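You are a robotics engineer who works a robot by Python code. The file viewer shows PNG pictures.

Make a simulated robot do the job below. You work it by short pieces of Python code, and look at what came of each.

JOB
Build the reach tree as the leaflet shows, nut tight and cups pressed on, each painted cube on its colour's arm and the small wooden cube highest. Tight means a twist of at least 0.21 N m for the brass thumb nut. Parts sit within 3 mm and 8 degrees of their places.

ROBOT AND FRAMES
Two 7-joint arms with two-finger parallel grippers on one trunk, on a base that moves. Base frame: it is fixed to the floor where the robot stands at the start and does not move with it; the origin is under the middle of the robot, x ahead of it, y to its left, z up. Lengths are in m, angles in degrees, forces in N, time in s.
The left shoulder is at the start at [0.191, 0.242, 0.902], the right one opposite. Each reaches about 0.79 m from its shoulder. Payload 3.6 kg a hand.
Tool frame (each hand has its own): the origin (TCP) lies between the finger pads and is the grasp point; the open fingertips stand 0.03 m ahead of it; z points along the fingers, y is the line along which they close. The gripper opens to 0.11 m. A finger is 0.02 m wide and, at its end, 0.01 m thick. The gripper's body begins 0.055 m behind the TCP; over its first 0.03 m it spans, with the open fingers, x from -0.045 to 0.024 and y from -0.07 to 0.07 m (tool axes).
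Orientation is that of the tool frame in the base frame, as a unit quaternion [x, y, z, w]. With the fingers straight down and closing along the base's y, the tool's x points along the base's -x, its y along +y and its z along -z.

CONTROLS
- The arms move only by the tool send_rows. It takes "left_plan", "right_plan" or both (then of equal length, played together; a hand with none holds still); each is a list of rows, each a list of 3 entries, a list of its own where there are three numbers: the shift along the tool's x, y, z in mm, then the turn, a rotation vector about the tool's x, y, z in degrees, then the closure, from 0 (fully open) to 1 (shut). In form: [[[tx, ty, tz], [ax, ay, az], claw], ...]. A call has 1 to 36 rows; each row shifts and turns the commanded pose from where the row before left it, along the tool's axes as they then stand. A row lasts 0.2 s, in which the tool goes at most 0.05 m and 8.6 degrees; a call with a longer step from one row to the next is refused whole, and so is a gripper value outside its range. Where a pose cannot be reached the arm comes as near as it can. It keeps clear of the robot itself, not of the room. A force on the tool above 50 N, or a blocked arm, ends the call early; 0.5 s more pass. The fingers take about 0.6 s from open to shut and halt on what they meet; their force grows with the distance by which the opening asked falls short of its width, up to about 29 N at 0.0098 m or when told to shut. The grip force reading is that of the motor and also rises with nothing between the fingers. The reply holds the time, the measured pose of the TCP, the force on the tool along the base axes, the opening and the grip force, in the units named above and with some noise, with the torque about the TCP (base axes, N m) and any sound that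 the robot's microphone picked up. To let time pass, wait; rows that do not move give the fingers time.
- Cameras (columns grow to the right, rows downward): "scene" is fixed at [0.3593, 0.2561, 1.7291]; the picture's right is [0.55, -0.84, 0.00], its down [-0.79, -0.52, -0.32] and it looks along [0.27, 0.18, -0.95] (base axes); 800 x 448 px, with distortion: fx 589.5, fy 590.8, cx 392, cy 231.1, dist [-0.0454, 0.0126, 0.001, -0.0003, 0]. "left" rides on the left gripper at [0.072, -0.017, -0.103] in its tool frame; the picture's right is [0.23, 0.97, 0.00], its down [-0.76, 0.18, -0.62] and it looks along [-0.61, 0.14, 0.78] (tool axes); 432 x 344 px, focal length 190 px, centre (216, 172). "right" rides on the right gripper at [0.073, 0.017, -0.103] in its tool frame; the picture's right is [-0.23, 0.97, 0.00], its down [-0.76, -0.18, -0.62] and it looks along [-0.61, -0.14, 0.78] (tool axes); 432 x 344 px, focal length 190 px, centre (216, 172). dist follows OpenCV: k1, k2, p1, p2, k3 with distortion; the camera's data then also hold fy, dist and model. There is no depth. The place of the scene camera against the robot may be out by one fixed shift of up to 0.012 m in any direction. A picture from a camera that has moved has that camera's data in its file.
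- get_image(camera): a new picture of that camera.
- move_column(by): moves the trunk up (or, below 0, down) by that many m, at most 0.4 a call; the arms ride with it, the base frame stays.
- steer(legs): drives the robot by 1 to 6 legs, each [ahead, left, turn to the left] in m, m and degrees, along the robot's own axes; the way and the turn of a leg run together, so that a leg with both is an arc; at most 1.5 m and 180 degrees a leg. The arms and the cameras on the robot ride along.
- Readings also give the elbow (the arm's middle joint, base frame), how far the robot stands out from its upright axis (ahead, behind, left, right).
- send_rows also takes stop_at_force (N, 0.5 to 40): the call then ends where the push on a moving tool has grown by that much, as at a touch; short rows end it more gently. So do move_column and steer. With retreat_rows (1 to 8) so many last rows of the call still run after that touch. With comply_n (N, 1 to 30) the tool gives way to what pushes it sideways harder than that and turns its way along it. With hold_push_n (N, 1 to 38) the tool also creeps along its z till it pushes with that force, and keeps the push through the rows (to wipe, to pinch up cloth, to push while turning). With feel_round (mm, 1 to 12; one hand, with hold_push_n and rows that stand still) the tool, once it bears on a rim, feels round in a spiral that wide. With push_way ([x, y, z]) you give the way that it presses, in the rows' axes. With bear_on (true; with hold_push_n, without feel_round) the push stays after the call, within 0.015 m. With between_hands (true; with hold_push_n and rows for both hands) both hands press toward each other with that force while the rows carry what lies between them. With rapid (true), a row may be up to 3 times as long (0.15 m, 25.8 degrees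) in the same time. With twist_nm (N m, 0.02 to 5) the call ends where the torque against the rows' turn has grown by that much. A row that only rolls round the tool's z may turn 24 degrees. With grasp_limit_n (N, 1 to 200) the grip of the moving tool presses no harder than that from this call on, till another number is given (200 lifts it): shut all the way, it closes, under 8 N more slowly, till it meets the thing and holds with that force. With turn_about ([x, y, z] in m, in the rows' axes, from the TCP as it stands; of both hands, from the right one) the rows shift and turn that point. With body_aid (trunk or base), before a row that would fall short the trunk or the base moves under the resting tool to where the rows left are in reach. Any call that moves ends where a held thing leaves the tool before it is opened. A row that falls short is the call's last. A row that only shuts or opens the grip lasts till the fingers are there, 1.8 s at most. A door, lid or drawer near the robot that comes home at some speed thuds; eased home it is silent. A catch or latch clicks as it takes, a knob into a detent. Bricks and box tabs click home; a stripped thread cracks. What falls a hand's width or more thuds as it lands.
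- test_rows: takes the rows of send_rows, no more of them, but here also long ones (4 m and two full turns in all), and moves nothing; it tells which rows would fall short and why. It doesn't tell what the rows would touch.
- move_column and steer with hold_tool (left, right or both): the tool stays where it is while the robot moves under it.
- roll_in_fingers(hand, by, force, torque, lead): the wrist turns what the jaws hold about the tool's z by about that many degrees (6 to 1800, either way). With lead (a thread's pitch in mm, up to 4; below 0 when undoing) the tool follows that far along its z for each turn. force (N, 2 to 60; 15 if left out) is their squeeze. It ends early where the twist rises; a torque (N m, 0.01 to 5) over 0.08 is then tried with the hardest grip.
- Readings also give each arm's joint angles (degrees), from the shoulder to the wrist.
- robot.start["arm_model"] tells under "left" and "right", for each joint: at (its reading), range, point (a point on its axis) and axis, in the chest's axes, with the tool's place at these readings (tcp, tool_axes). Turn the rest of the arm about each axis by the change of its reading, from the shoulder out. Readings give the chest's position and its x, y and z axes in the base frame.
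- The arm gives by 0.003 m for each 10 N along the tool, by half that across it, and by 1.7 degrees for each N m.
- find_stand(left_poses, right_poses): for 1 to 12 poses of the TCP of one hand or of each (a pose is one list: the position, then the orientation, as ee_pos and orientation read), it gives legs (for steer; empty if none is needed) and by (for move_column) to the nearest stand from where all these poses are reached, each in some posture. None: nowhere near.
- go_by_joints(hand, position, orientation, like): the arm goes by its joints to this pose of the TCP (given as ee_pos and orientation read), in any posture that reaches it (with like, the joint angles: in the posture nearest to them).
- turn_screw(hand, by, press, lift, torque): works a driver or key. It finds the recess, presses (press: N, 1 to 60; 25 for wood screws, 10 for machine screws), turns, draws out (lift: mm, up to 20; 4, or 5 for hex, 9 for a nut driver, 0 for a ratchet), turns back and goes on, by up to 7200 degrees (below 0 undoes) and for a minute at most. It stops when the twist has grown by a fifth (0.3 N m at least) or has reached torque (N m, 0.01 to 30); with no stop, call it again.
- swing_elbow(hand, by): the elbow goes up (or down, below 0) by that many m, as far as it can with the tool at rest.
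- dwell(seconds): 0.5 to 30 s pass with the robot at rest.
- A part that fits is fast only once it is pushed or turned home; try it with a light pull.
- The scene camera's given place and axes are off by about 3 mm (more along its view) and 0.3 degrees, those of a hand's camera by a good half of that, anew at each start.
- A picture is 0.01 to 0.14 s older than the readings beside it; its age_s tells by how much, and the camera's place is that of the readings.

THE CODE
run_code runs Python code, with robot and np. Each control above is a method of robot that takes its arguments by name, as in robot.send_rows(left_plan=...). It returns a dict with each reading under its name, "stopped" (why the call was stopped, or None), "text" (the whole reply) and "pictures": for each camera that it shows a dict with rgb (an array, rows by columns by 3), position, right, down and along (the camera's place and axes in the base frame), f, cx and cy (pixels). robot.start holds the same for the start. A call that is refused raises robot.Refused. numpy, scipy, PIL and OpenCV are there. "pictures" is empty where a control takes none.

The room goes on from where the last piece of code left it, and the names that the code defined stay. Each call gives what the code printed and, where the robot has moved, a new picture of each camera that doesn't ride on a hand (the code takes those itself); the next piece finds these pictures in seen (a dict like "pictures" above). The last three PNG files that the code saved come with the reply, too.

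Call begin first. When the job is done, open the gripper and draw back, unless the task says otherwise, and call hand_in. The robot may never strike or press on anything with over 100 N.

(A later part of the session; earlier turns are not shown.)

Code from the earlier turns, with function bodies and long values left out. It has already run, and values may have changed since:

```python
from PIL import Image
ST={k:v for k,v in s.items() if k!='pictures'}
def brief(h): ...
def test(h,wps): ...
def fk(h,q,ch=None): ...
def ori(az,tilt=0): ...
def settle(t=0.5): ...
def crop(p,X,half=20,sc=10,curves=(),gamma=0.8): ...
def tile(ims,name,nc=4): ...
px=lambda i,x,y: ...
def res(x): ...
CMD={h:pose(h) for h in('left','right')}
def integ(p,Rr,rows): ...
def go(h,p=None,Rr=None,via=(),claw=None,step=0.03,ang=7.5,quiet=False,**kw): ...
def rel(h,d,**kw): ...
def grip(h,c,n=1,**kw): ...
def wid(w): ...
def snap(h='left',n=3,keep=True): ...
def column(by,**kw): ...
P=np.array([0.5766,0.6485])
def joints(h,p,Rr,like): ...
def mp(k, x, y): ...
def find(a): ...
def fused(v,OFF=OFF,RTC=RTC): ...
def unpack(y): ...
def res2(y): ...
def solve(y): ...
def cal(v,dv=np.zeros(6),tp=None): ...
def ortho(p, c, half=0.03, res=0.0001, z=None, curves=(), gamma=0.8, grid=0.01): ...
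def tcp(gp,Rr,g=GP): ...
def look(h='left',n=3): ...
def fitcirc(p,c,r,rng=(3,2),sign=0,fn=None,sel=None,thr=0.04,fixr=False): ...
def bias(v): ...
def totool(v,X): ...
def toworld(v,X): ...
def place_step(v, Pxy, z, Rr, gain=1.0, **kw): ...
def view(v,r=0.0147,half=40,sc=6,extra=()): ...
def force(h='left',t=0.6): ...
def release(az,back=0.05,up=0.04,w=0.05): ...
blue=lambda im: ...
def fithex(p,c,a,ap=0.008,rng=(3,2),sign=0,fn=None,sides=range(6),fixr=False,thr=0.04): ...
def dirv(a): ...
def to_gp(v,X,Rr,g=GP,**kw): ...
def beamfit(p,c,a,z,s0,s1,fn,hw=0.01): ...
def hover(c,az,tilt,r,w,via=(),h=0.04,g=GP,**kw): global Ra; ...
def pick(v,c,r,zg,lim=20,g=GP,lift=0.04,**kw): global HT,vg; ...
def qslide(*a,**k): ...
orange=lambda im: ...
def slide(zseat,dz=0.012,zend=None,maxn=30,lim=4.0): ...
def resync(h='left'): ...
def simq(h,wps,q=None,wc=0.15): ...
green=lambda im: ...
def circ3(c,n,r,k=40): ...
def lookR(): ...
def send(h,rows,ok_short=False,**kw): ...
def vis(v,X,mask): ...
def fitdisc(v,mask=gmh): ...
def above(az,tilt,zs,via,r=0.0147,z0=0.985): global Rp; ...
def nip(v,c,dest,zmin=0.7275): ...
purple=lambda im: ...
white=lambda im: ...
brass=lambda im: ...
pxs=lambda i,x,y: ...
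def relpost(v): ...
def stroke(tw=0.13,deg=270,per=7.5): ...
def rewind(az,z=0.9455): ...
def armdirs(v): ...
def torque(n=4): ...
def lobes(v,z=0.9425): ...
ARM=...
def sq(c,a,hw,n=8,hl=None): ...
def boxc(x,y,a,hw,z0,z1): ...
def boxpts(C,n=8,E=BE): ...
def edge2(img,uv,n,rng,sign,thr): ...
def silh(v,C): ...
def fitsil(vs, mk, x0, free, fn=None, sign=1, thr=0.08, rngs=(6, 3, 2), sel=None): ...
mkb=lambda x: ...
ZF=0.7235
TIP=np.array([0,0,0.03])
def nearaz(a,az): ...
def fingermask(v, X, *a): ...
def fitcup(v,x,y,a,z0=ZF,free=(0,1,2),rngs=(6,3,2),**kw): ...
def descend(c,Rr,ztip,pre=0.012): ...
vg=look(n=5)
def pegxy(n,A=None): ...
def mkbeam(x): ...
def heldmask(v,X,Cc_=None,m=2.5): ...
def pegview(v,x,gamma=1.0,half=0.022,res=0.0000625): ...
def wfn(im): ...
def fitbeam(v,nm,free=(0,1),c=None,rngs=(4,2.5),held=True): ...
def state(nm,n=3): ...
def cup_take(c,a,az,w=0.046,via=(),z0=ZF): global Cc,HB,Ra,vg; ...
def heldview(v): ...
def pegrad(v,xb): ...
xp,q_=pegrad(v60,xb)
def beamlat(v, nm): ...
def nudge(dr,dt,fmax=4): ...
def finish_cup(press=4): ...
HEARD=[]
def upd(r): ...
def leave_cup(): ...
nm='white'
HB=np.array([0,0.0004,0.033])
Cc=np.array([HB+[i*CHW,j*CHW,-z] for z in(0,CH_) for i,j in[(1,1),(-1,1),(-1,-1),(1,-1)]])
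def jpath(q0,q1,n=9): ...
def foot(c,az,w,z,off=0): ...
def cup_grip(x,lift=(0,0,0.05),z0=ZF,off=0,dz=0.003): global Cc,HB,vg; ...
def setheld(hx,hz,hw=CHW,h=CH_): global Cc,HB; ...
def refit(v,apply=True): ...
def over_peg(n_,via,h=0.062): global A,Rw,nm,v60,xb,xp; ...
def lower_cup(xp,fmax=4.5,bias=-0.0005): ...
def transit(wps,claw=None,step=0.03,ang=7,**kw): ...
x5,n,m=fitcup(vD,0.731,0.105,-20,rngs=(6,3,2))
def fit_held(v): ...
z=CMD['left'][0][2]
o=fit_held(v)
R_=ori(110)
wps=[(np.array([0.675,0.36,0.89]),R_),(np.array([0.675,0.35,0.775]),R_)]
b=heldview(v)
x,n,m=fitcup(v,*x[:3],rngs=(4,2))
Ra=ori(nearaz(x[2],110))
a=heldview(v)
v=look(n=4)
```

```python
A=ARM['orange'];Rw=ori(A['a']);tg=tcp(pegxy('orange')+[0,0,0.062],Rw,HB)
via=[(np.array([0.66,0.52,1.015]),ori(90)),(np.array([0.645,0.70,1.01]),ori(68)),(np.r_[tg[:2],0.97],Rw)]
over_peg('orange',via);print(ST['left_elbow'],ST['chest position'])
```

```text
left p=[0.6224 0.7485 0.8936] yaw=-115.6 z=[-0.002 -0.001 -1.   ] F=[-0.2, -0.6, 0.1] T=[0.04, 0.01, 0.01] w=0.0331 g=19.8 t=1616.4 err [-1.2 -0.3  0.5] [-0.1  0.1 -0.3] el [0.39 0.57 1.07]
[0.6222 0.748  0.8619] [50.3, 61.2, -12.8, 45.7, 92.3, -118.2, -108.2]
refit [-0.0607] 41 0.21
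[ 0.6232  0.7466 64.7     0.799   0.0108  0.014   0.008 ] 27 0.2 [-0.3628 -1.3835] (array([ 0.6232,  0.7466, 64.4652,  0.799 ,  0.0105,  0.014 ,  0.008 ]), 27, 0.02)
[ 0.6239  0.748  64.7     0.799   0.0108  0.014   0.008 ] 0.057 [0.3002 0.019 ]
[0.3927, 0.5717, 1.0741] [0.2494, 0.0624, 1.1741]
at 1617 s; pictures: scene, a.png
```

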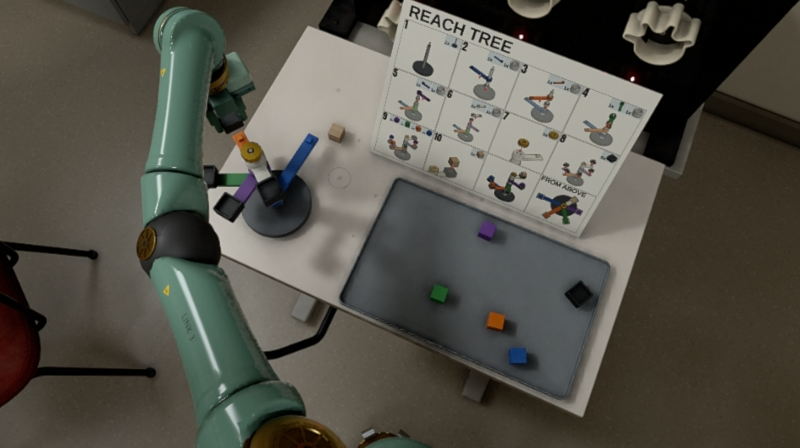

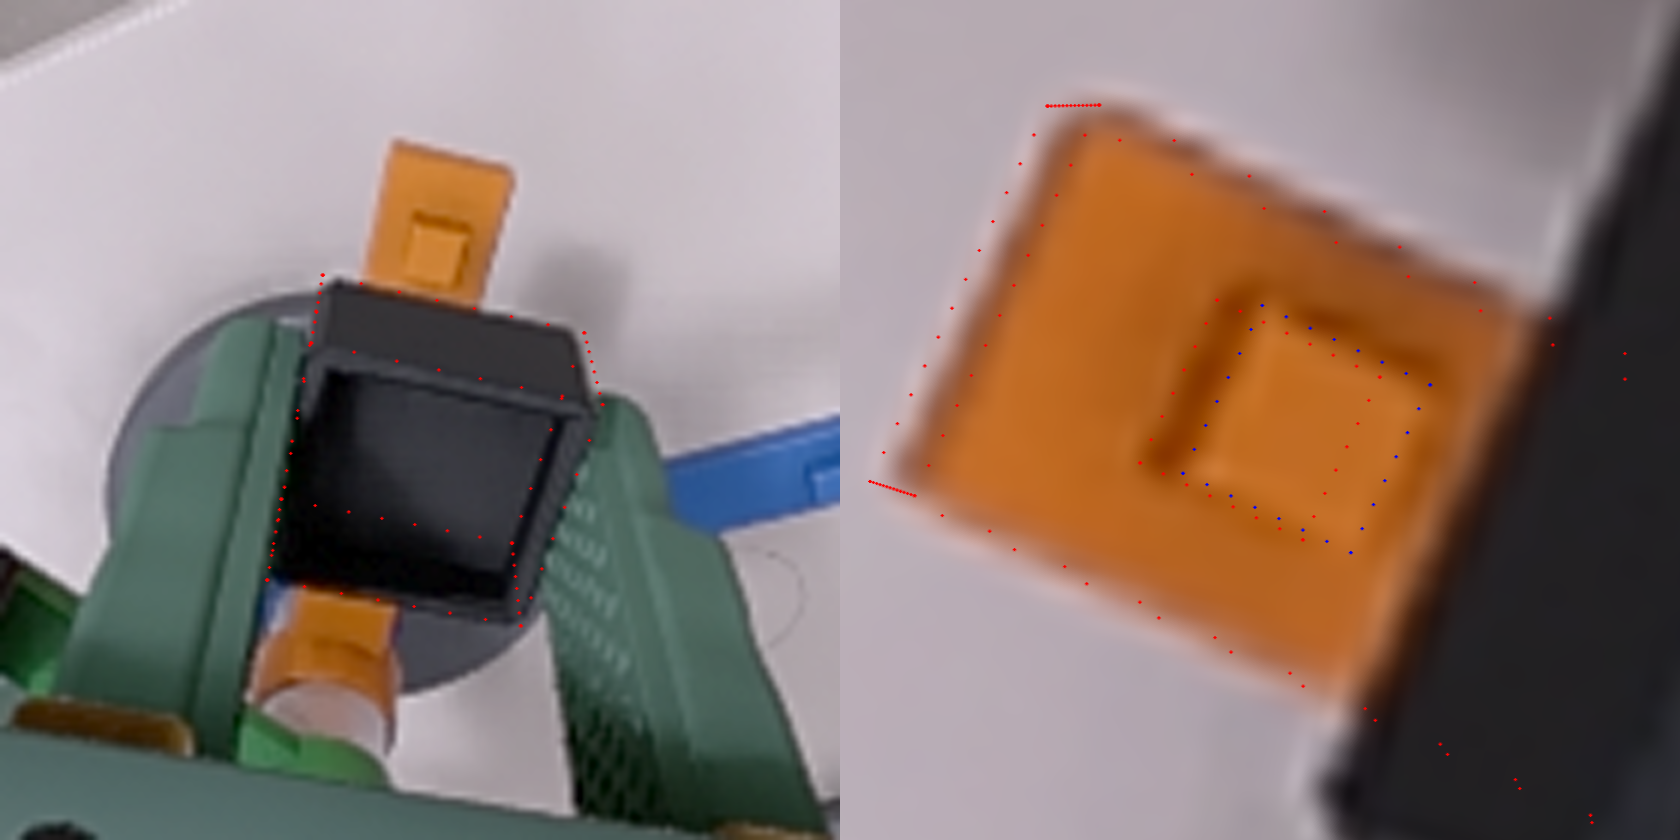

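```python
h=lower_cup(xp);print(h,ST['left_elbow'],ST['left_joint angles'])
```

```text
now [0.6245 0.7467] 15 0.03 was [0.6239 0.748 ]
gap 11.8 rad 0.1 tan 0.2 F [-0.2  0.   1.1] T [0.0, 0.0, 0.0] w 0.0331 yaw -115.5
err rad,tan -0.8835963939744805 -1.0370662589168993 lat (np.float64(1.0), 13, 0.12)
gap 8.3 rad -1.4 tan -0.9 F [-0.5  0.  -1.2] T [0.0, 0.01, -0.01] w 0.0331 yaw -115.6
(np.float64(-0.7), 15, 0.18)
  >> stopped in row 6 (left hand): the force on the tool changed by as much as was asked;  []
[-1.3, 0.1, 1.0]
gap 5.9 rad -1.5 tan -1.2 F [ 1.1  2.4 -0.2] T [0.07, -0.03, -0.02] w 0.0331 yaw -115.5
(np.float64(-0.12), 17, 0.2)
[] [0.4027, 0.56, 1.0574] [50.0, 57.0, -14.3, 37.4, 84.7, -106.5, -117.4]
at 1627 s; pictures: scene, b.png
```

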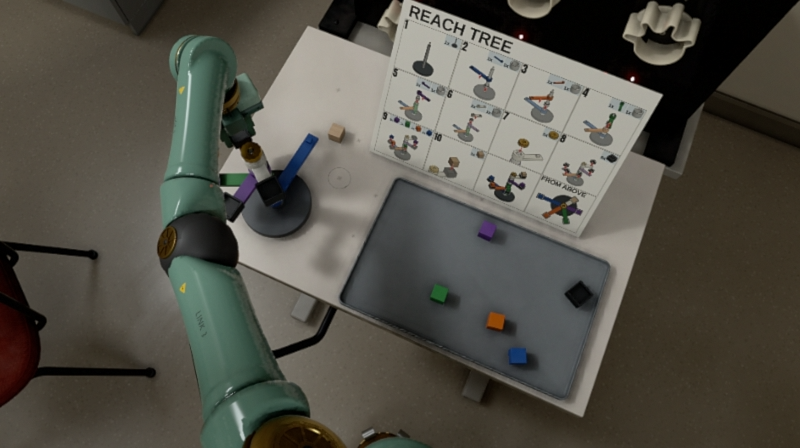

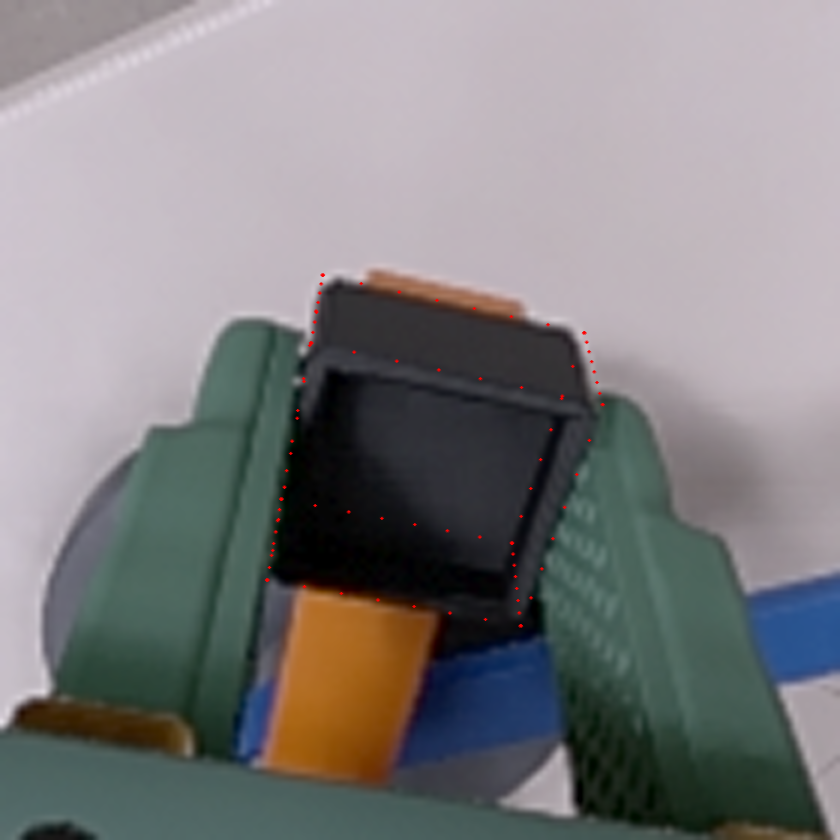

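```python
n0=len(HEARD);v=nudge(0.9,0.1,4.5);print(HEARD[n0:]);Image.fromarray(heldview(v)).save('a.png')
```

```text
gap 6.6 rad -0.9 tan 0.2 F [ 1.3 -0.6 -0.9] T [-0.03, 0.01, 0.0] w 0.0331 yaw -115.5
lat (np.float64(0.41), 17, 0.23)
   ** 1630.7 heard: snap
  >> stopped in row 10 (left hand): the force on the tool changed by as much as was asked;  ['heard: snap']
[-0.2, 0.9, 2.4]
gap 2.3 rad -0.7 tan -0.9 F [0.8 3.1 1. ] T [-0.06, 0.0, -0.02] w 0.0331 yaw -115.6
lat (np.float64(-0.01), 20, 0.36)
[(1630.7, 'heard: snap')]
at 1632 s; pictures: scene, a.png
```

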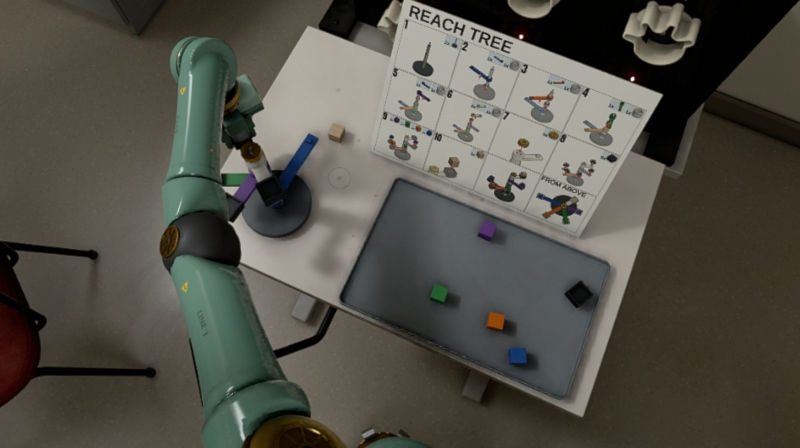

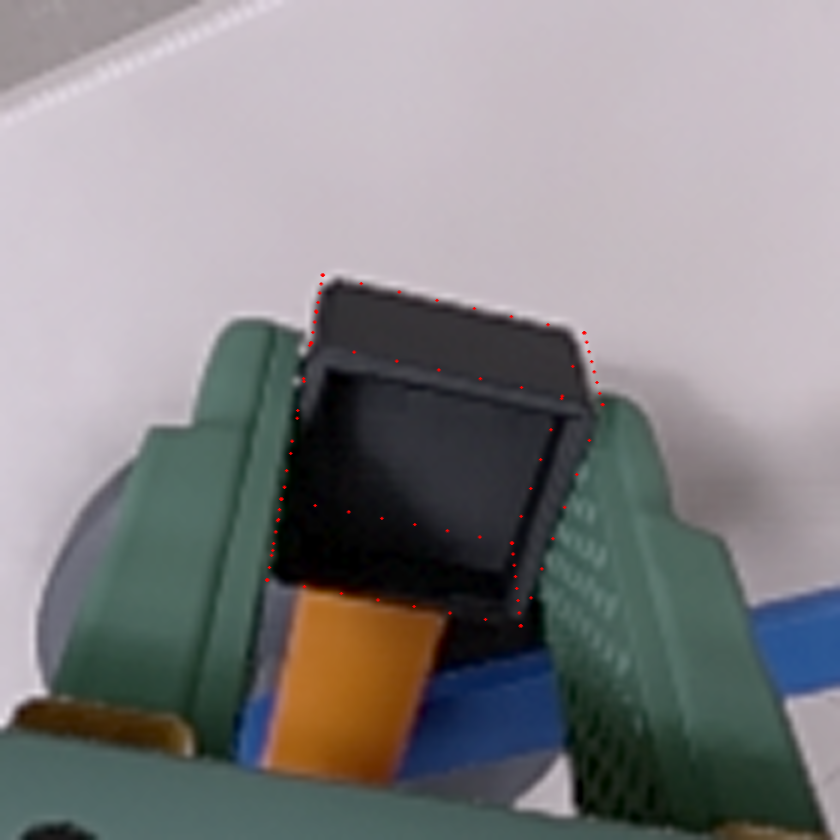

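```python
for i in range(4):
    rel('left',0.0002*dirv(A['a'])+[0,0,-0.0008],quiet=True,step=0.0004);v=state(nm)
    if ST['left_wrist_force'][2]>3.3: break
leave_cup();settle();print(HEARD)
```

```text
gap 2.2 rad -0.7 tan -1.0 F [-0.2  0.5  1.7] T [-0.05, 0.02, -0.02] w 0.0331 yaw -115.6
gap 1.8 rad -0.7 tan -1.1 F [-0.5 -1.7  4. ] T [-0.07, 0.04, 0.02] w 0.0331 yaw -115.5
grip 0.048 0.1 [1.0, -0.2, -0.4]
{} (array([0.5871, 0.6609, 0.736 ]), np.float64(0.065), 2, 0.0)
[(1464.7, 'heard: snap'), (1482.7, 'heard: snap'), (1538.6, 'heard: snap'), (1630.7, 'heard: snap')]
at 1640 s; pictures: scene, a.png
```

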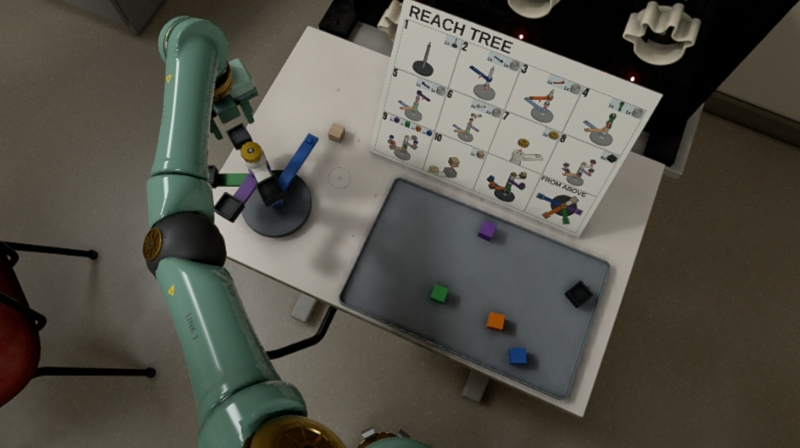

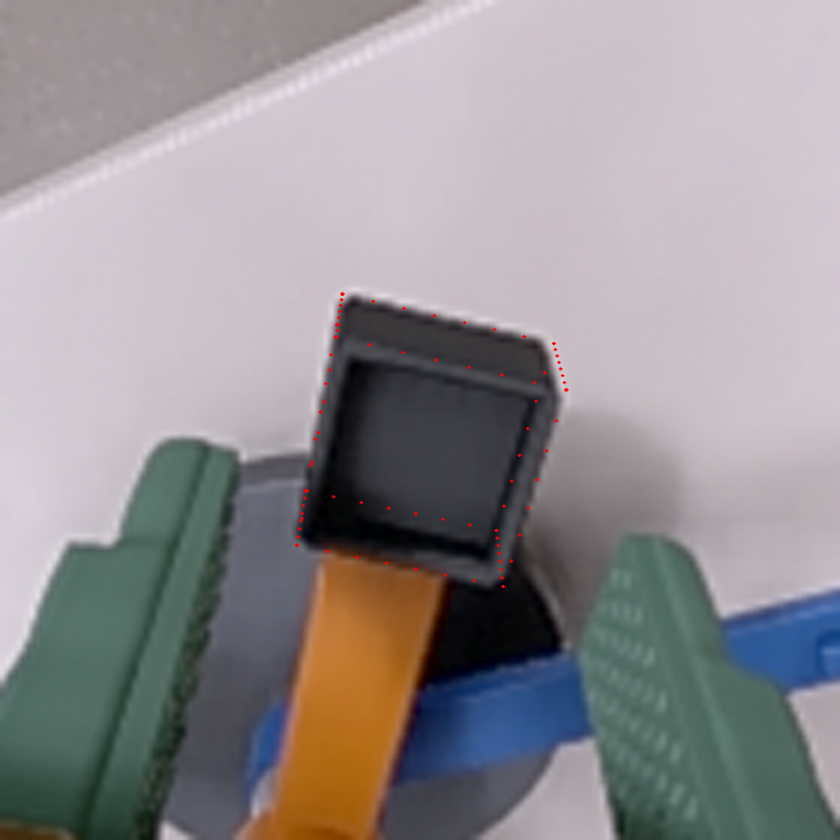

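```python
p=CMD['left'][0]
transit([(np.r_[p[:2],0.97],ori(64.7)),(np.array([0.645,0.70,1.01]),ori(68)),(np.array([0.66,0.50,1.015]),ori(80)),(np.array([0.69,0.25,0.93]),ori(75))])
x=cup_take(x5[:2],x5[2],70,w=0.043,via=[(np.array([0.725,0.115,0.85]),ori(70.6))])
Image.fromarray(ortho(look(n=4),[0.735,0.10,0.7335],0.05,0.000125,gamma=0.6,curves=[(foot(x,nearaz(x[2],70),0.043,0.7335,0.0005),(255,0,0))])).save('a.png')
A=ARM['blue'];Rw=ori(A['a']);tg=tcp(pegxy('blue')+[0,0,0.062],Rw,[0,0,0.033]);print(tg)
via=[(np.array([0.72,0.12,0.87]),ori(70)),(np.array([0.66,0.33,0.97]),ori(60)),(np.array([0.66,0.55,1.01]),ori(25)),(np.r_[tg[:2],0.98],Rw)]
print(test('left',via+[(tg,Rw),(tg-[0,0,0.066],Rw)]));simq('left',via+[(tg,Rw),(tg-[0,0,0.066],Rw)])
```

```text
left p=[0.6876 0.2466 0.9279] yaw=-104.9 z=[-0.003  0.    -1.   ] F=[-0.8, 0.5, 0.7] T=[-0.04, -0.01, 0.01] w=0.048 g=0.1 t=1645.5 err [-2.4 -3.4 -2.1] [0.  0.2 0.1] el [0.51 0.46 1.04]
[67.5, 34.4, -56.2, 101.0, 118.8, -137.9, 2.7]
left p=[0.727  0.1013 0.7898] yaw=-109.4 z=[-0.001  0.002 -1.   ] F=[0.5, 0.4, 0.1] T=[0.0, 0.0, -0.01] w=0.0435 g=0.0 t=1648.3 err [-2.8 -4.4  0.3] [0.1 0.1 0. ] el [0.52 0.3  0.98]
[  0.7299   0.1044 -19.5891   0.0168   0.7235   0.7422] 49 0.09 [58.6, 3.9, -56.4, 65.2, 79.8, -115.7, -24.1]
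[0.7012 0.6587 0.8557]
every row is in reach
[  70.   13.  -66.   79.  101. -123.  -10.] 0.0 el [0.54 0.35 1.03] wr [0.72 0.12 1.06]
[  80.   54.  -67.  110.  125. -125.  -23.] 0.0 el [0.47 0.54 1.11] wr [0.66 0.33 1.16]
[  78.   73.  -58.   91.  129. -127.  -95.] 0.0 el [0.38 0.6  1.14] wr [0.66 0.55 1.2 ]
[  78.   63.  -52.   55.  114. -124. -145.] 0.0 el [0.43 0.57 1.13] wr [0.7  0.66 1.17]
[  63.   57.  -47.   47.  101. -104. -159.] 0.0 el [0.43 0.55 1.08] wr [0.7  0.66 1.05]
[  61.   49.  -43.   33.   92.  -93. -170.] 0.0 el [0.45 0.53 1.05] wr [0.7  0.66 0.98]
at 1649 s; pictures: scene, b.png, a.png
```

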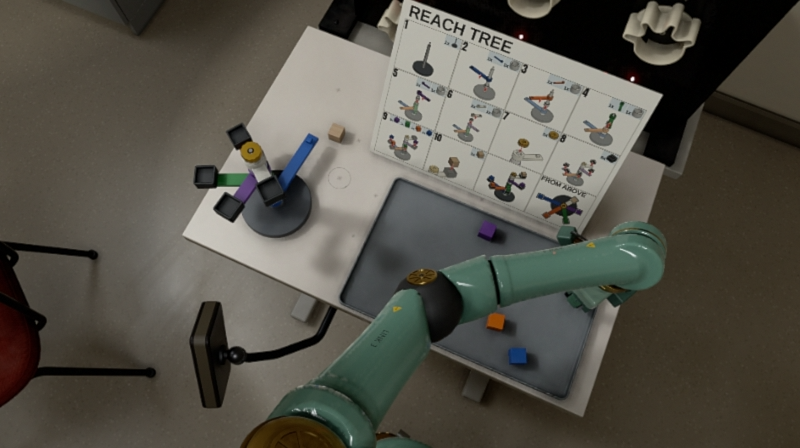

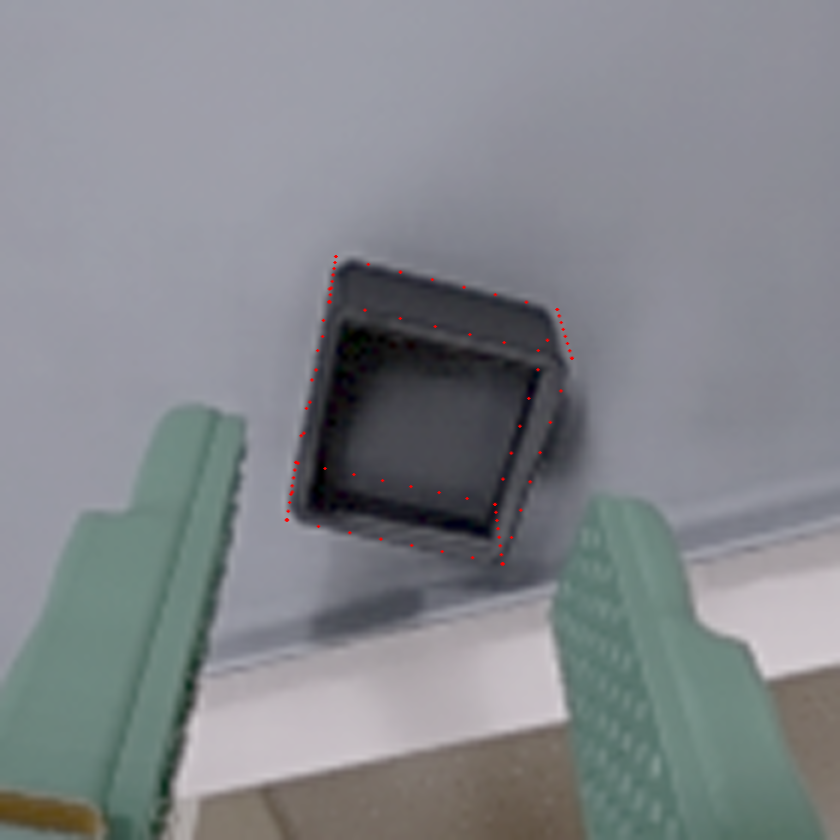

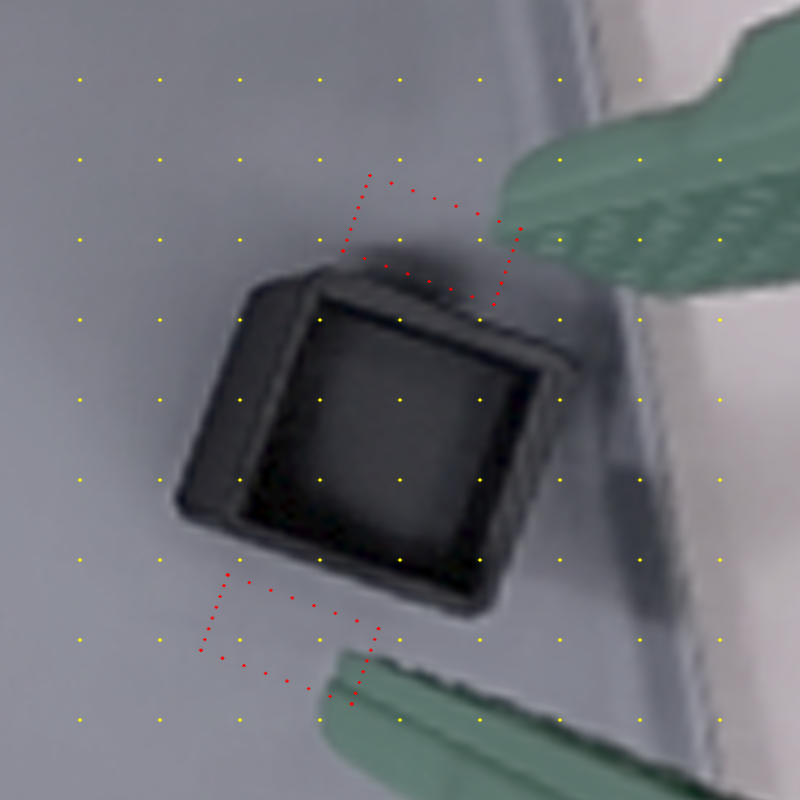

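```python
v=cup_grip(x,lift=(0,0.005,0.06),off=0.0005,dz=0.002)
a=heldview(v)
transit([(np.array([0.71,0.14,0.88]),ori(70)),(np.array([0.66,0.33,0.95]),ori(60))],step=0.018,ang=4)
v=look(n=4);refit(v,False);tile([a,heldview(v)],'b.png',2)
```

```text
pre [0.7319 0.1062 0.7363]
at [0.7311 0.1066 0.7253] [-0.6 -0.3 -0.8]
[  0.7302   0.1052 -19.3432   0.0168   0.7235   0.7422] 56 0.18
grip 0.0338 19.5 [0.5, -0.8, -0.2]
HB [-0.0016  0.0004  0.032 ]
refit [2.6606] 7 0.06
left p=[0.661  0.3284 0.9479] yaw=-120.1 z=[ 0.003  0.002 -1.   ] F=[-0.1, 0.9, -0.5] T=[0.0, -0.03, 0.0] w=0.0334 g=18.9 t=1663.6 err [ 1.  -1.6 -2.1] [ 0.1 -0.2 -0.1] el [0.47 0.52 1.05]
[62.8, 47.8, -48.2, 109.5, 125.2, -140.6, -16.2]
refit [2.68] 12 0.04
at 1664 s; pictures: scene, b.png
```

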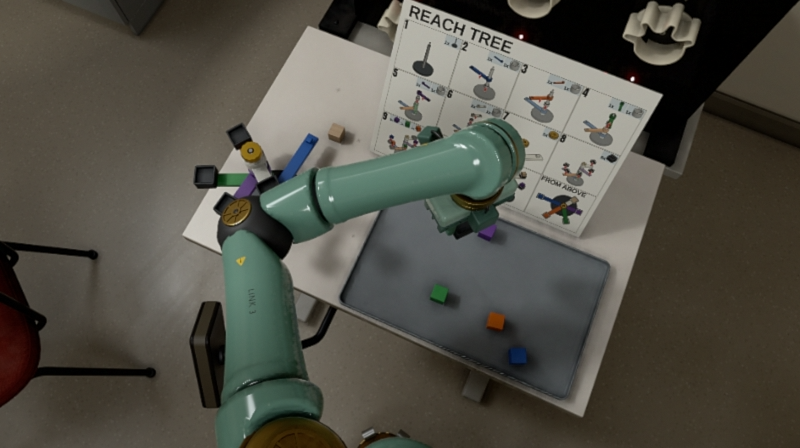

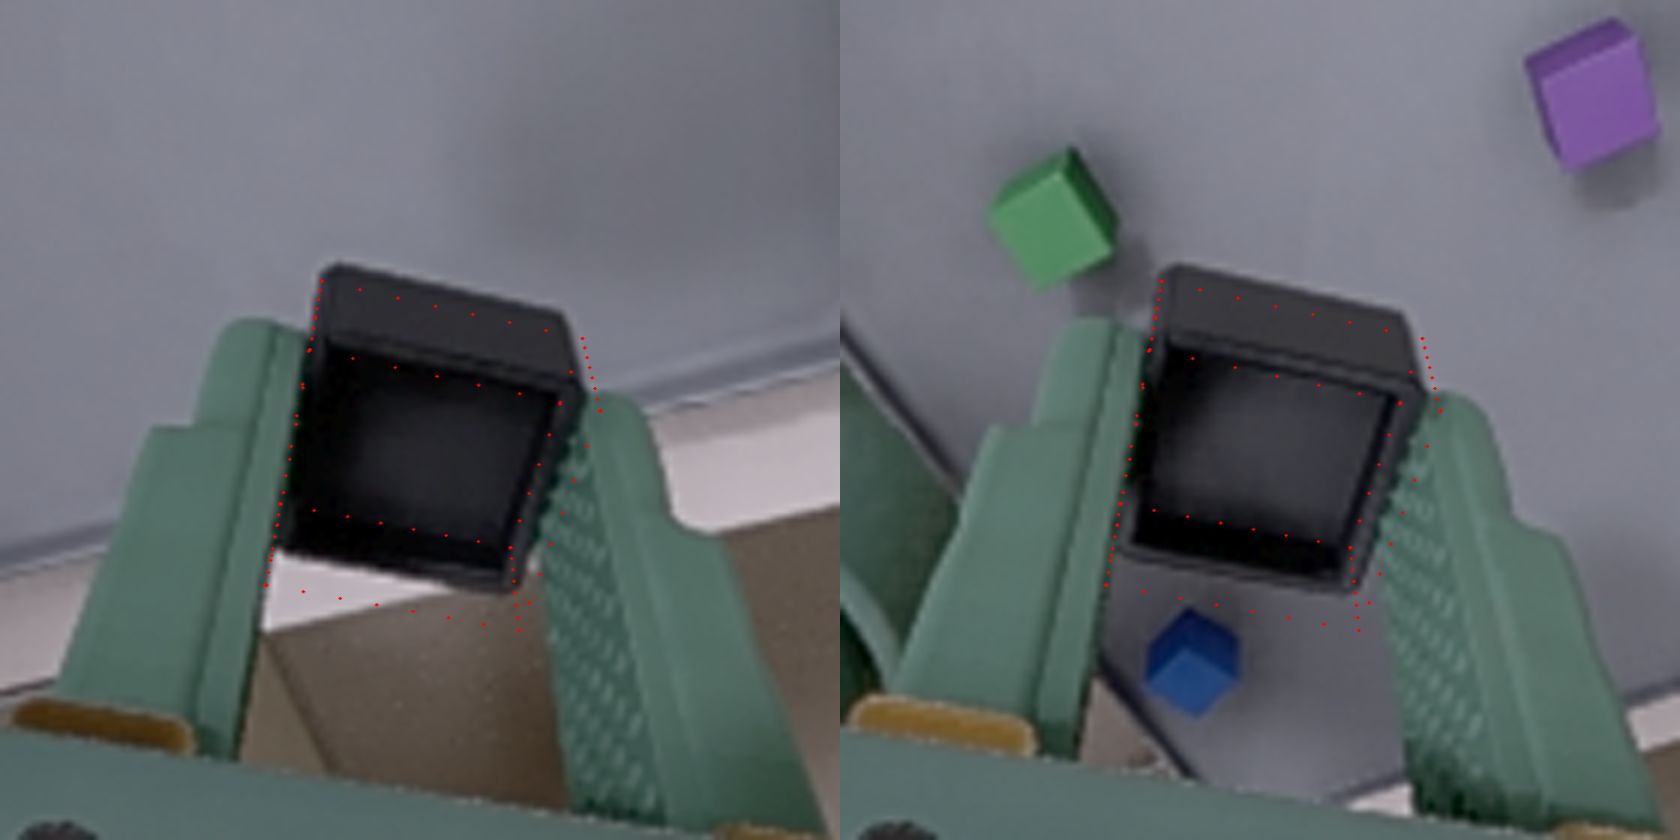

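```python
def regrip_cup(xy,az):
    global Ra
    R_=ori(az)
    transit([(np.array([xy[0],xy[1],0.775]),R_)],step=0.018,ang=4)
    r=rel('left',[0,0,-0.022],step=0.001,stop_at_force=2,quiet=True);v=look();print(toworld(v,TIP),force())
    grip('left',1,grasp_limit_n=3)
    grip('left',wid(0.046));v=look(n=4)
    x,n,m=fitcup(v,*toworld(v,HB)[:2],az,rngs=(8,4,2));print(x,n,m)
    Ra=ori(nearaz(x[2],az))
    to_gp(v,[x[0],x[1],0.740],Ra,TIP,step=0.004,stop_at_force=3)
    v=look(n=4);x,n,m=fitcup(v,*x[:3],rngs=(4,2));print(x,n,m);Ra=ori(nearaz(x[2],az))
    v=cup_grip(x,lift=(0,0,0.06),dz=0.002)
    return v
v=regrip_cup([0.67,0.33],60)
a=heldview(v)
transit([(np.array([0.66,0.36,0.95]),ori(55))],step=0.018,ang=4)
v=look(n=4);refit(v,False);tile([a,heldview(v)],'b.png',2)
```

```text
left p=[0.6712 0.3299 0.773 ] yaw=-120.1 z=[ 0.003  0.002 -1.   ] F=[-0.8, 0.2, 0.3] T=[0.03, -0.01, 0.02] w=0.0334 g=18.5 t=1666.7 err [ 1.2 -0.1 -2. ] [ 0.1 -0.2 -0.1] el [0.41 0.46 0.94]
[36.8, 33.7, -35.2, 93.7, 84.1, -121.4, -47.1]
  >> stopped in row 14 (left hand): the force on the tool changed by as much as was asked;  []
[0.67   0.3295 0.7331] [0.9 0.1 0.9]
grip 0.0337 4.8 [1.3, -0.3, 2.1]
grip 0.0457 0.0 [0.4, -0.5, -0.1]
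[ 0.6688  0.3263 60.0432  0.0168  0.7235  0.7422] 58 0.32
[ 0.6686  0.3273 60.328   0.0168  0.7235  0.7422] 54 0.2
pre [0.6706 0.3282 0.7373]
at [0.6678 0.3253 0.727 ] [-0.2  0.   0.4]
[ 0.6694  0.3266 59.8428  0.0168  0.7235  0.7422] 69 0.57
grip 0.0334 20.1 [0.0, -0.5, 0.0]
HB [0.002  0.0004 0.033 ]
refit [-0.2383] 42 0.27
left p=[0.6616 0.3587 0.9499] yaw=-125.0 z=[-0.001  0.002 -1.   ] F=[0.2, 0.6, -0.4] T=[0.0, 0.0, 0.0] w=0.0329 g=19.5 t=1685.8 err [ 1.6 -1.3 -0.1] [0.1 0.1 0. ] el [0.45 0.53 1.05]
[59.8, 50.6, -43.5, 108.5, 125.9, -141.9, -24.9]
refit [2.8925] 23 0.06
at 1686 s; pictures: scene, b.png
```

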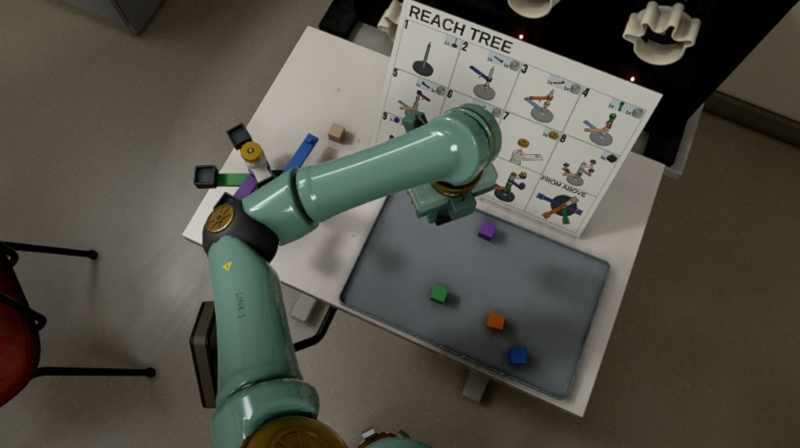

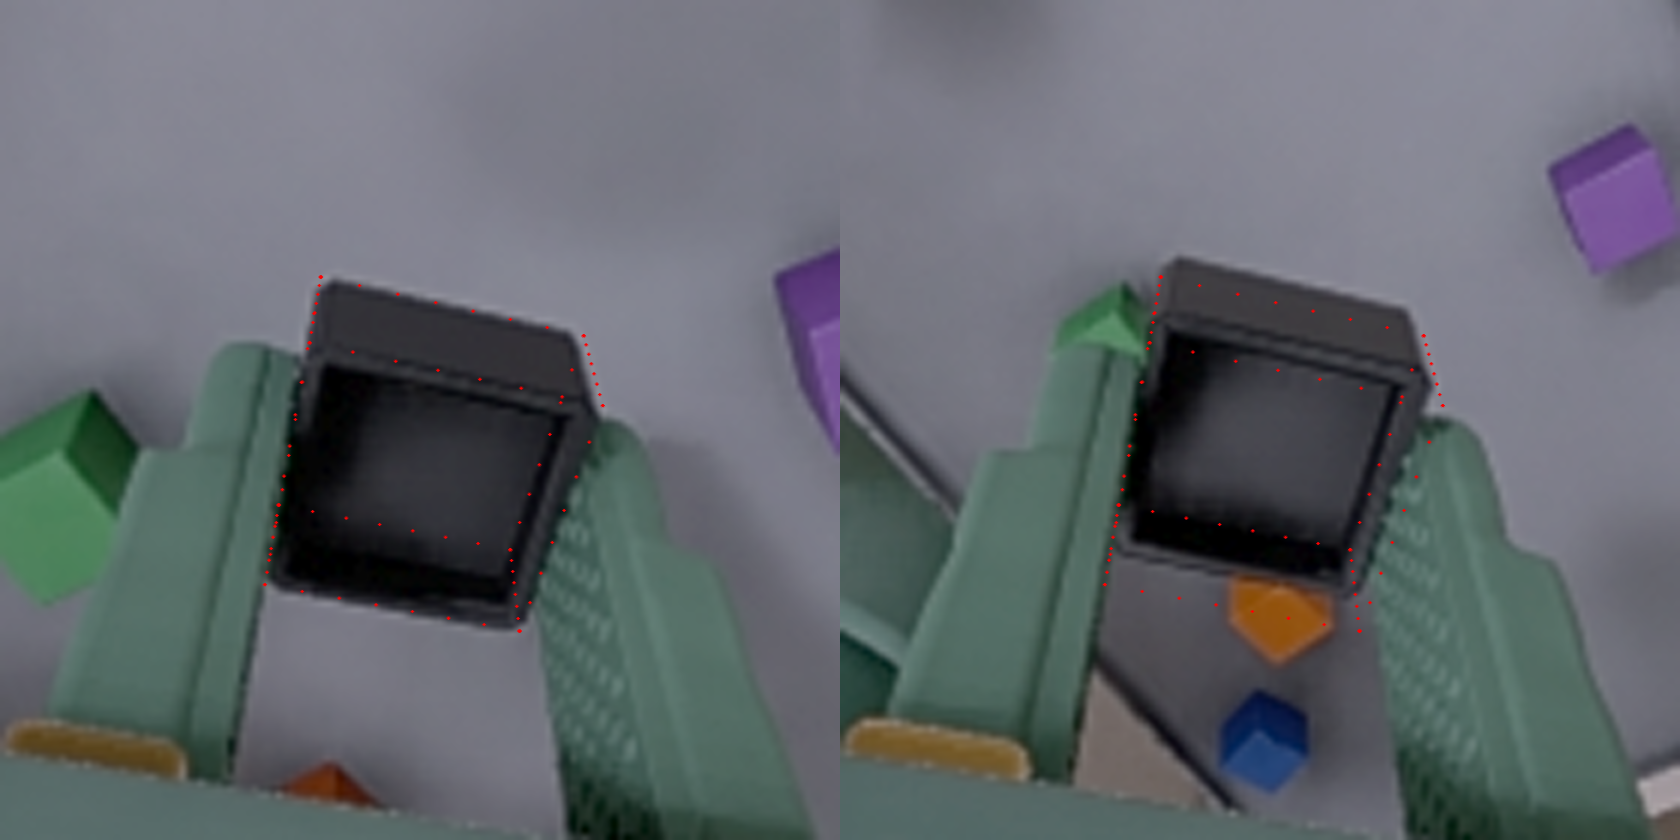

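```python
GL=9
def cup_grip(x,lift=(0,0,0.05),z0=ZF,off=0,dz=0.003):
    global HB,Cc,vg
    d=Ra.apply([1,0,0])
    v=descend(x[:2]+off*d[:2],Ra,z0+dz)
    x1,n,m=fitcup(v,*x[:3],rngs=(4,2),z0=z0,thr=0.04);print(x1,n,m)
    grip('left',1,grasp_limit_n=GL)
    vg=look(n=5);hx=totool(v,[x1[0],x1[1],z0])[0];hz=totool(vg,[x1[0],x1[1],z0])[2]
    if abs(ST['left_gripper_width']-0.0336)>0.0012: raise Exception('width')
    setheld(hx,hz);print('HB',HB)
    rel('left',np.array(lift)*0.3+[0,0,0],step=0.004,quiet=True,stop_at_force=4);rel('left',[0,0,lift[2]*0.7],step=0.012,quiet=True)
    v=look(n=5);refit(v);return v
v=regrip_cup([0.67,0.33],55)
a=heldview(v)
for i in range(2):
    transit([(np.array([0.67,0.30,0.80]),ori(80)),(np.array([0.66,0.35,0.86]),ori(50))],step=0.015,ang=3.5,quiet=True)
    v=look(n=4);refit(v,False);print(ST['left_gripper_width'],ST['left_finger_force'])
tile([a,heldview(v)],'b.png',2)
```

```text
left p=[0.6697 0.3287 0.7756] yaw=-125.0 z=[-0.001  0.002 -1.   ] F=[0.2, -0.2, -0.1] T=[0.02, -0.01, 0.0] w=0.0329 g=19.0 t=1689.0 err [-0.3 -1.3  0.6] [0.1 0.1 0. ] el [0.41 0.46 0.94]
[35.8, 32.8, -33.1, 94.4, 84.4, -124.0, -51.2]
  >> stopped in row 14 (left hand): the force on the tool changed by as much as was asked;  []
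[0.6698 0.3291 0.7343] [-0.4 -0.1 -0.5]
grip 0.0332 4.8 [-0.6, -0.1, -0.5]
grip 0.0456 0.0 [1.2, -0.4, -0.3]
[ 0.6717  0.3304 55.8528  0.0168  0.7235  0.7422] 58 0.33
[ 0.6707  0.3313 55.0197  0.0168  0.7235  0.7422] 64 0.24
pre [0.6721 0.3304 0.7357]
at [0.6695 0.3317 0.7258] [-0.5 -0.2 -0.3]
[ 0.6714  0.3313 55.802   0.0168  0.7235  0.7422] 61 0.27
grip 0.0337 7.9 [-0.5, 0.0, 1.5]
HB [0.0008 0.0004 0.0315]
refit [-0.0701] 43 0.09
[42.2, 41.8, -33.8, 105.1, 105.4, -137.2, -41.2]
refit [-0.0144] 43 0.11
0.0337 8.1
[42.7, 41.8, -34.1, 104.9, 105.6, -137.2, -40.9]
refit [0.0066] 43 0.11
0.0337 7.8
at 1716 s; pictures: scene, b.png
```

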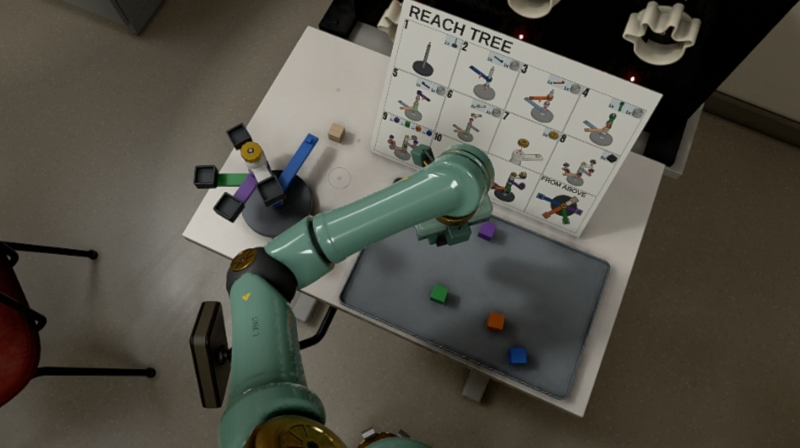

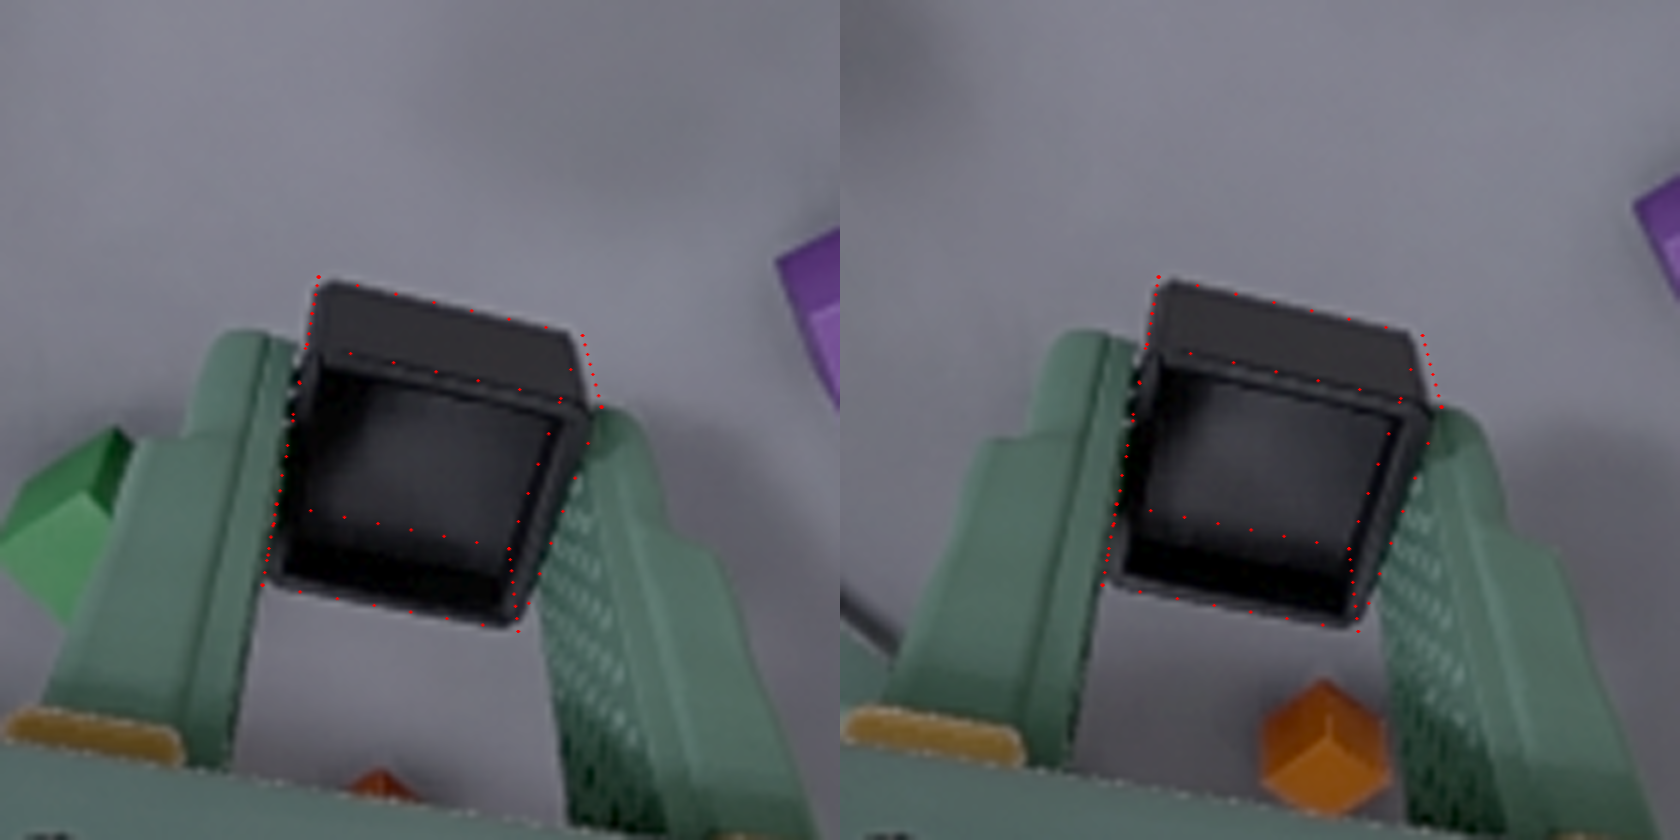

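```python
def armclear(q=None):
    q=ST['left_joint angles'] if q is None else q
    pts=fk('left',np.array(q))[2];out={}
    for n_,X in[('nut',np.r_[P,0.9434]),('white',pegxy('white')+[0,0,0.033]),('purple',pegxy('purple')+[0,0,0.033])]:
        d=[]
        for a_,b_ in[(pts[1],pts[3]),(pts[3],pts[5])]:
            t=np.clip((X-a_)@(b_-a_)/((b_-a_)@(b_-a_)),0,1);d.append(np.linalg.norm(a_+t*(b_-a_)-X))
        out[n_]=round(min(d),3)
    return out
A=ARM['blue'];Rw=ori(A['a']);tg=tcp(pegxy('blue')+[0,0,0.062],Rw,HB)
via=[(np.array([0.66,0.38,0.97]),ori(48)),(np.array([0.67,0.55,1.0]),ori(25)),(np.r_[tg[:2],0.96],Rw)]
over_peg('blue',via);print(ST['left_elbow'],ST['chest position'],armclear())
```

```text
left p=[0.7013 0.6571 0.8547] yaw=-175.3 z=[ 0.002  0.002 -1.   ] F=[-0.4, 0.7, -0.8] T=[0.01, 0.04, 0.02] w=0.0337 g=8.3 t=1723.1 err [ 0.9 -2.   0.5] [ 0.1 -0.1  0. ] el [0.44 0.53 1.04]
[0.7022 0.6575 0.8233] [54.8, 49.3, -18.1, 48.1, 85.2, -115.6, -157.7]
refit [0.063] 33 0.1
[0.6993 0.6588 4.7    0.7607 0.0108 0.014  0.008 ] 25 0.05 [-1.8322  0.0996] (array([0.6993, 0.6589, 4.3795, 0.7607, 0.0107, 0.014 , 0.008 ]), 25, 0.04)
[0.7015 0.659  4.7    0.7607 0.0108 0.014  0.008 ] 0.091 [0.3013 0.275 ]
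[0.4372, 0.5312, 1.0426] [0.2479, 0.0618, 1.1743] {'nut': np.float64(0.111), 'white': np.float64(0.098), 'purple': np.float64(0.154)}
at 1724 s; pictures: scene, a.png
```

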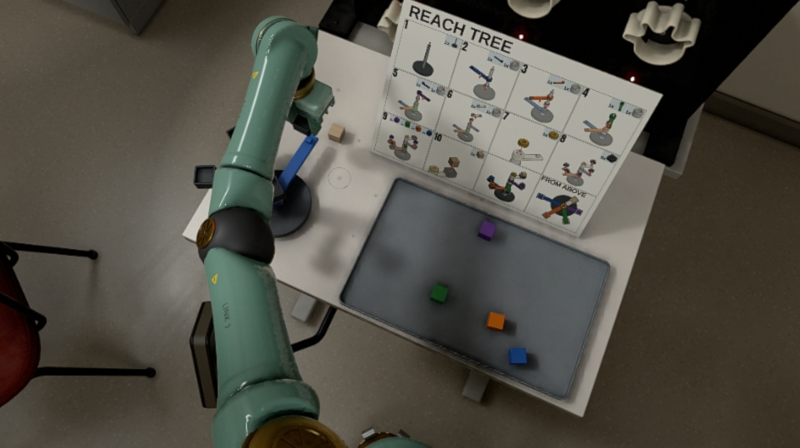

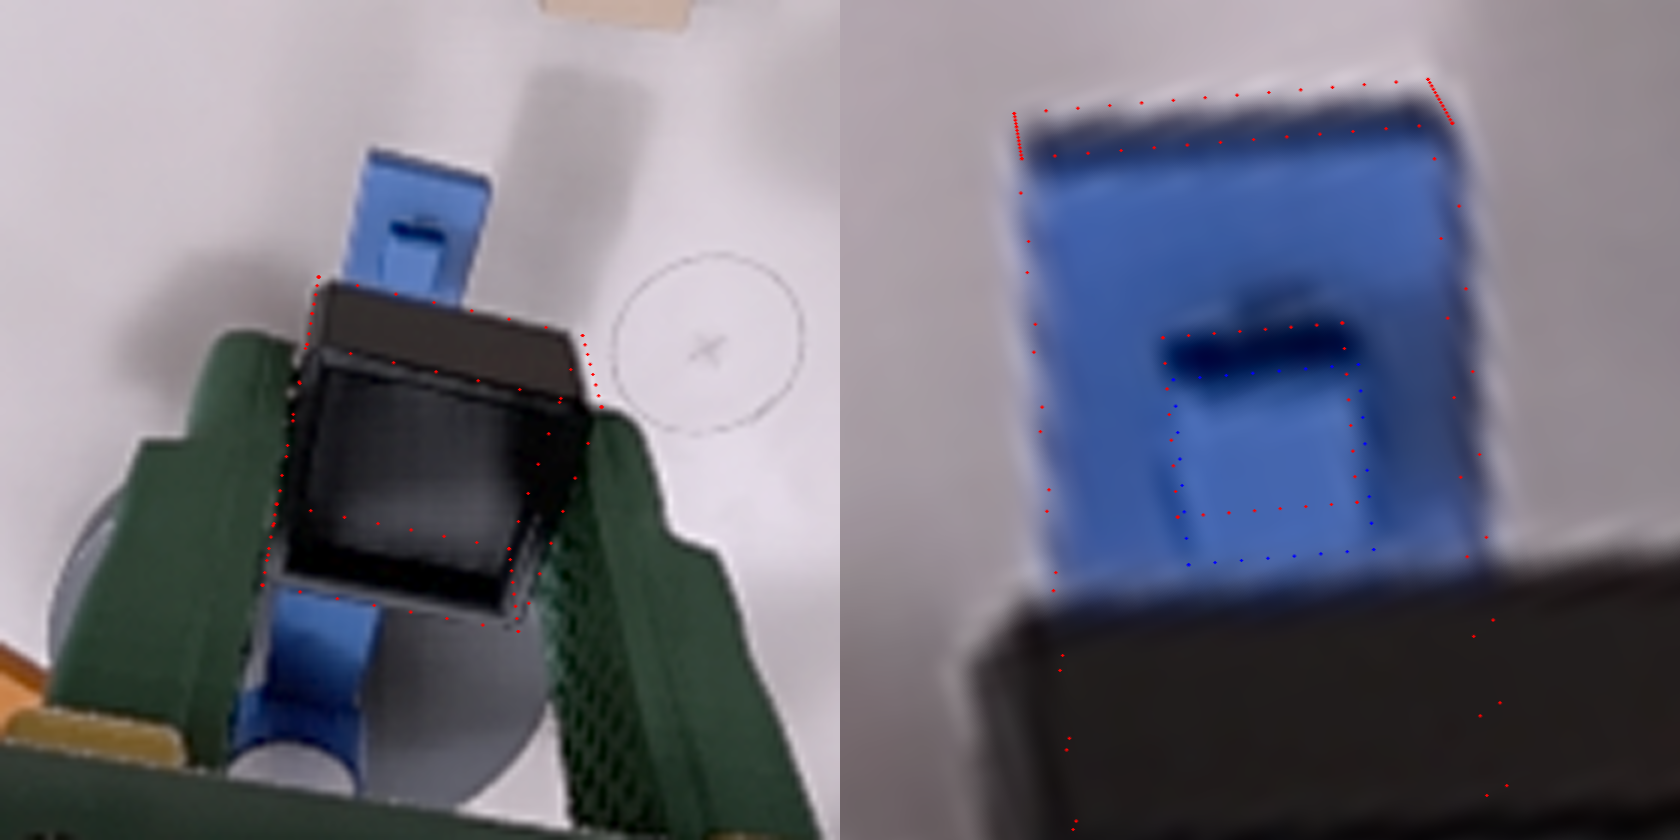

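```python
r=upd(robot.swing_elbow(hand='left',by=0.05));print(r['stopped'],ST['left_joint angles'],ST['left_elbow'],brief('left'),armclear())
tg=CMD['left'][0]
print(test('left',[(tg-[0,0,0.068],Rw)]));simq('left',[(tg-[0,0,0.068],Rw)])
v60=v=look(n=5);refit(v,False);xb,n,m=fitbeam(v,nm,rngs=(6,3,2));xp,q_=pegrad(v60,xb);print(xp,q_,toworld(v,HB))
```

```text
None [67.3, 58.7, -57.1, 47.8, 105.3, -99.6, -159.3] [0.4302, 0.556, 1.0884] left p=[0.7014 0.6569 0.8548] yaw=-175.3 z=[ 0.002  0.004 -1.   ] F=[0.0, 0.3, -0.1] T=[0.03, 0.0, 0.02] w=0.0337 g=8.4 t=1724.8 {'nut': np.float64(0.123), 'white': np.float64(0.121), 'purple': np.float64(0.173)}
every row is in reach
[  63.   49.  -49.   30.   95.  -91. -172.] 0.001 el [0.46 0.52 1.06] wr [0.7  0.66 0.98]
refit [0.0819] 32 0.1
[0.7015 0.6591 4.7    0.7607 0.0108 0.014  0.008 ] 0.094 [0.7021 0.6577 0.8234]
at 1725 s; pictures: scene
```

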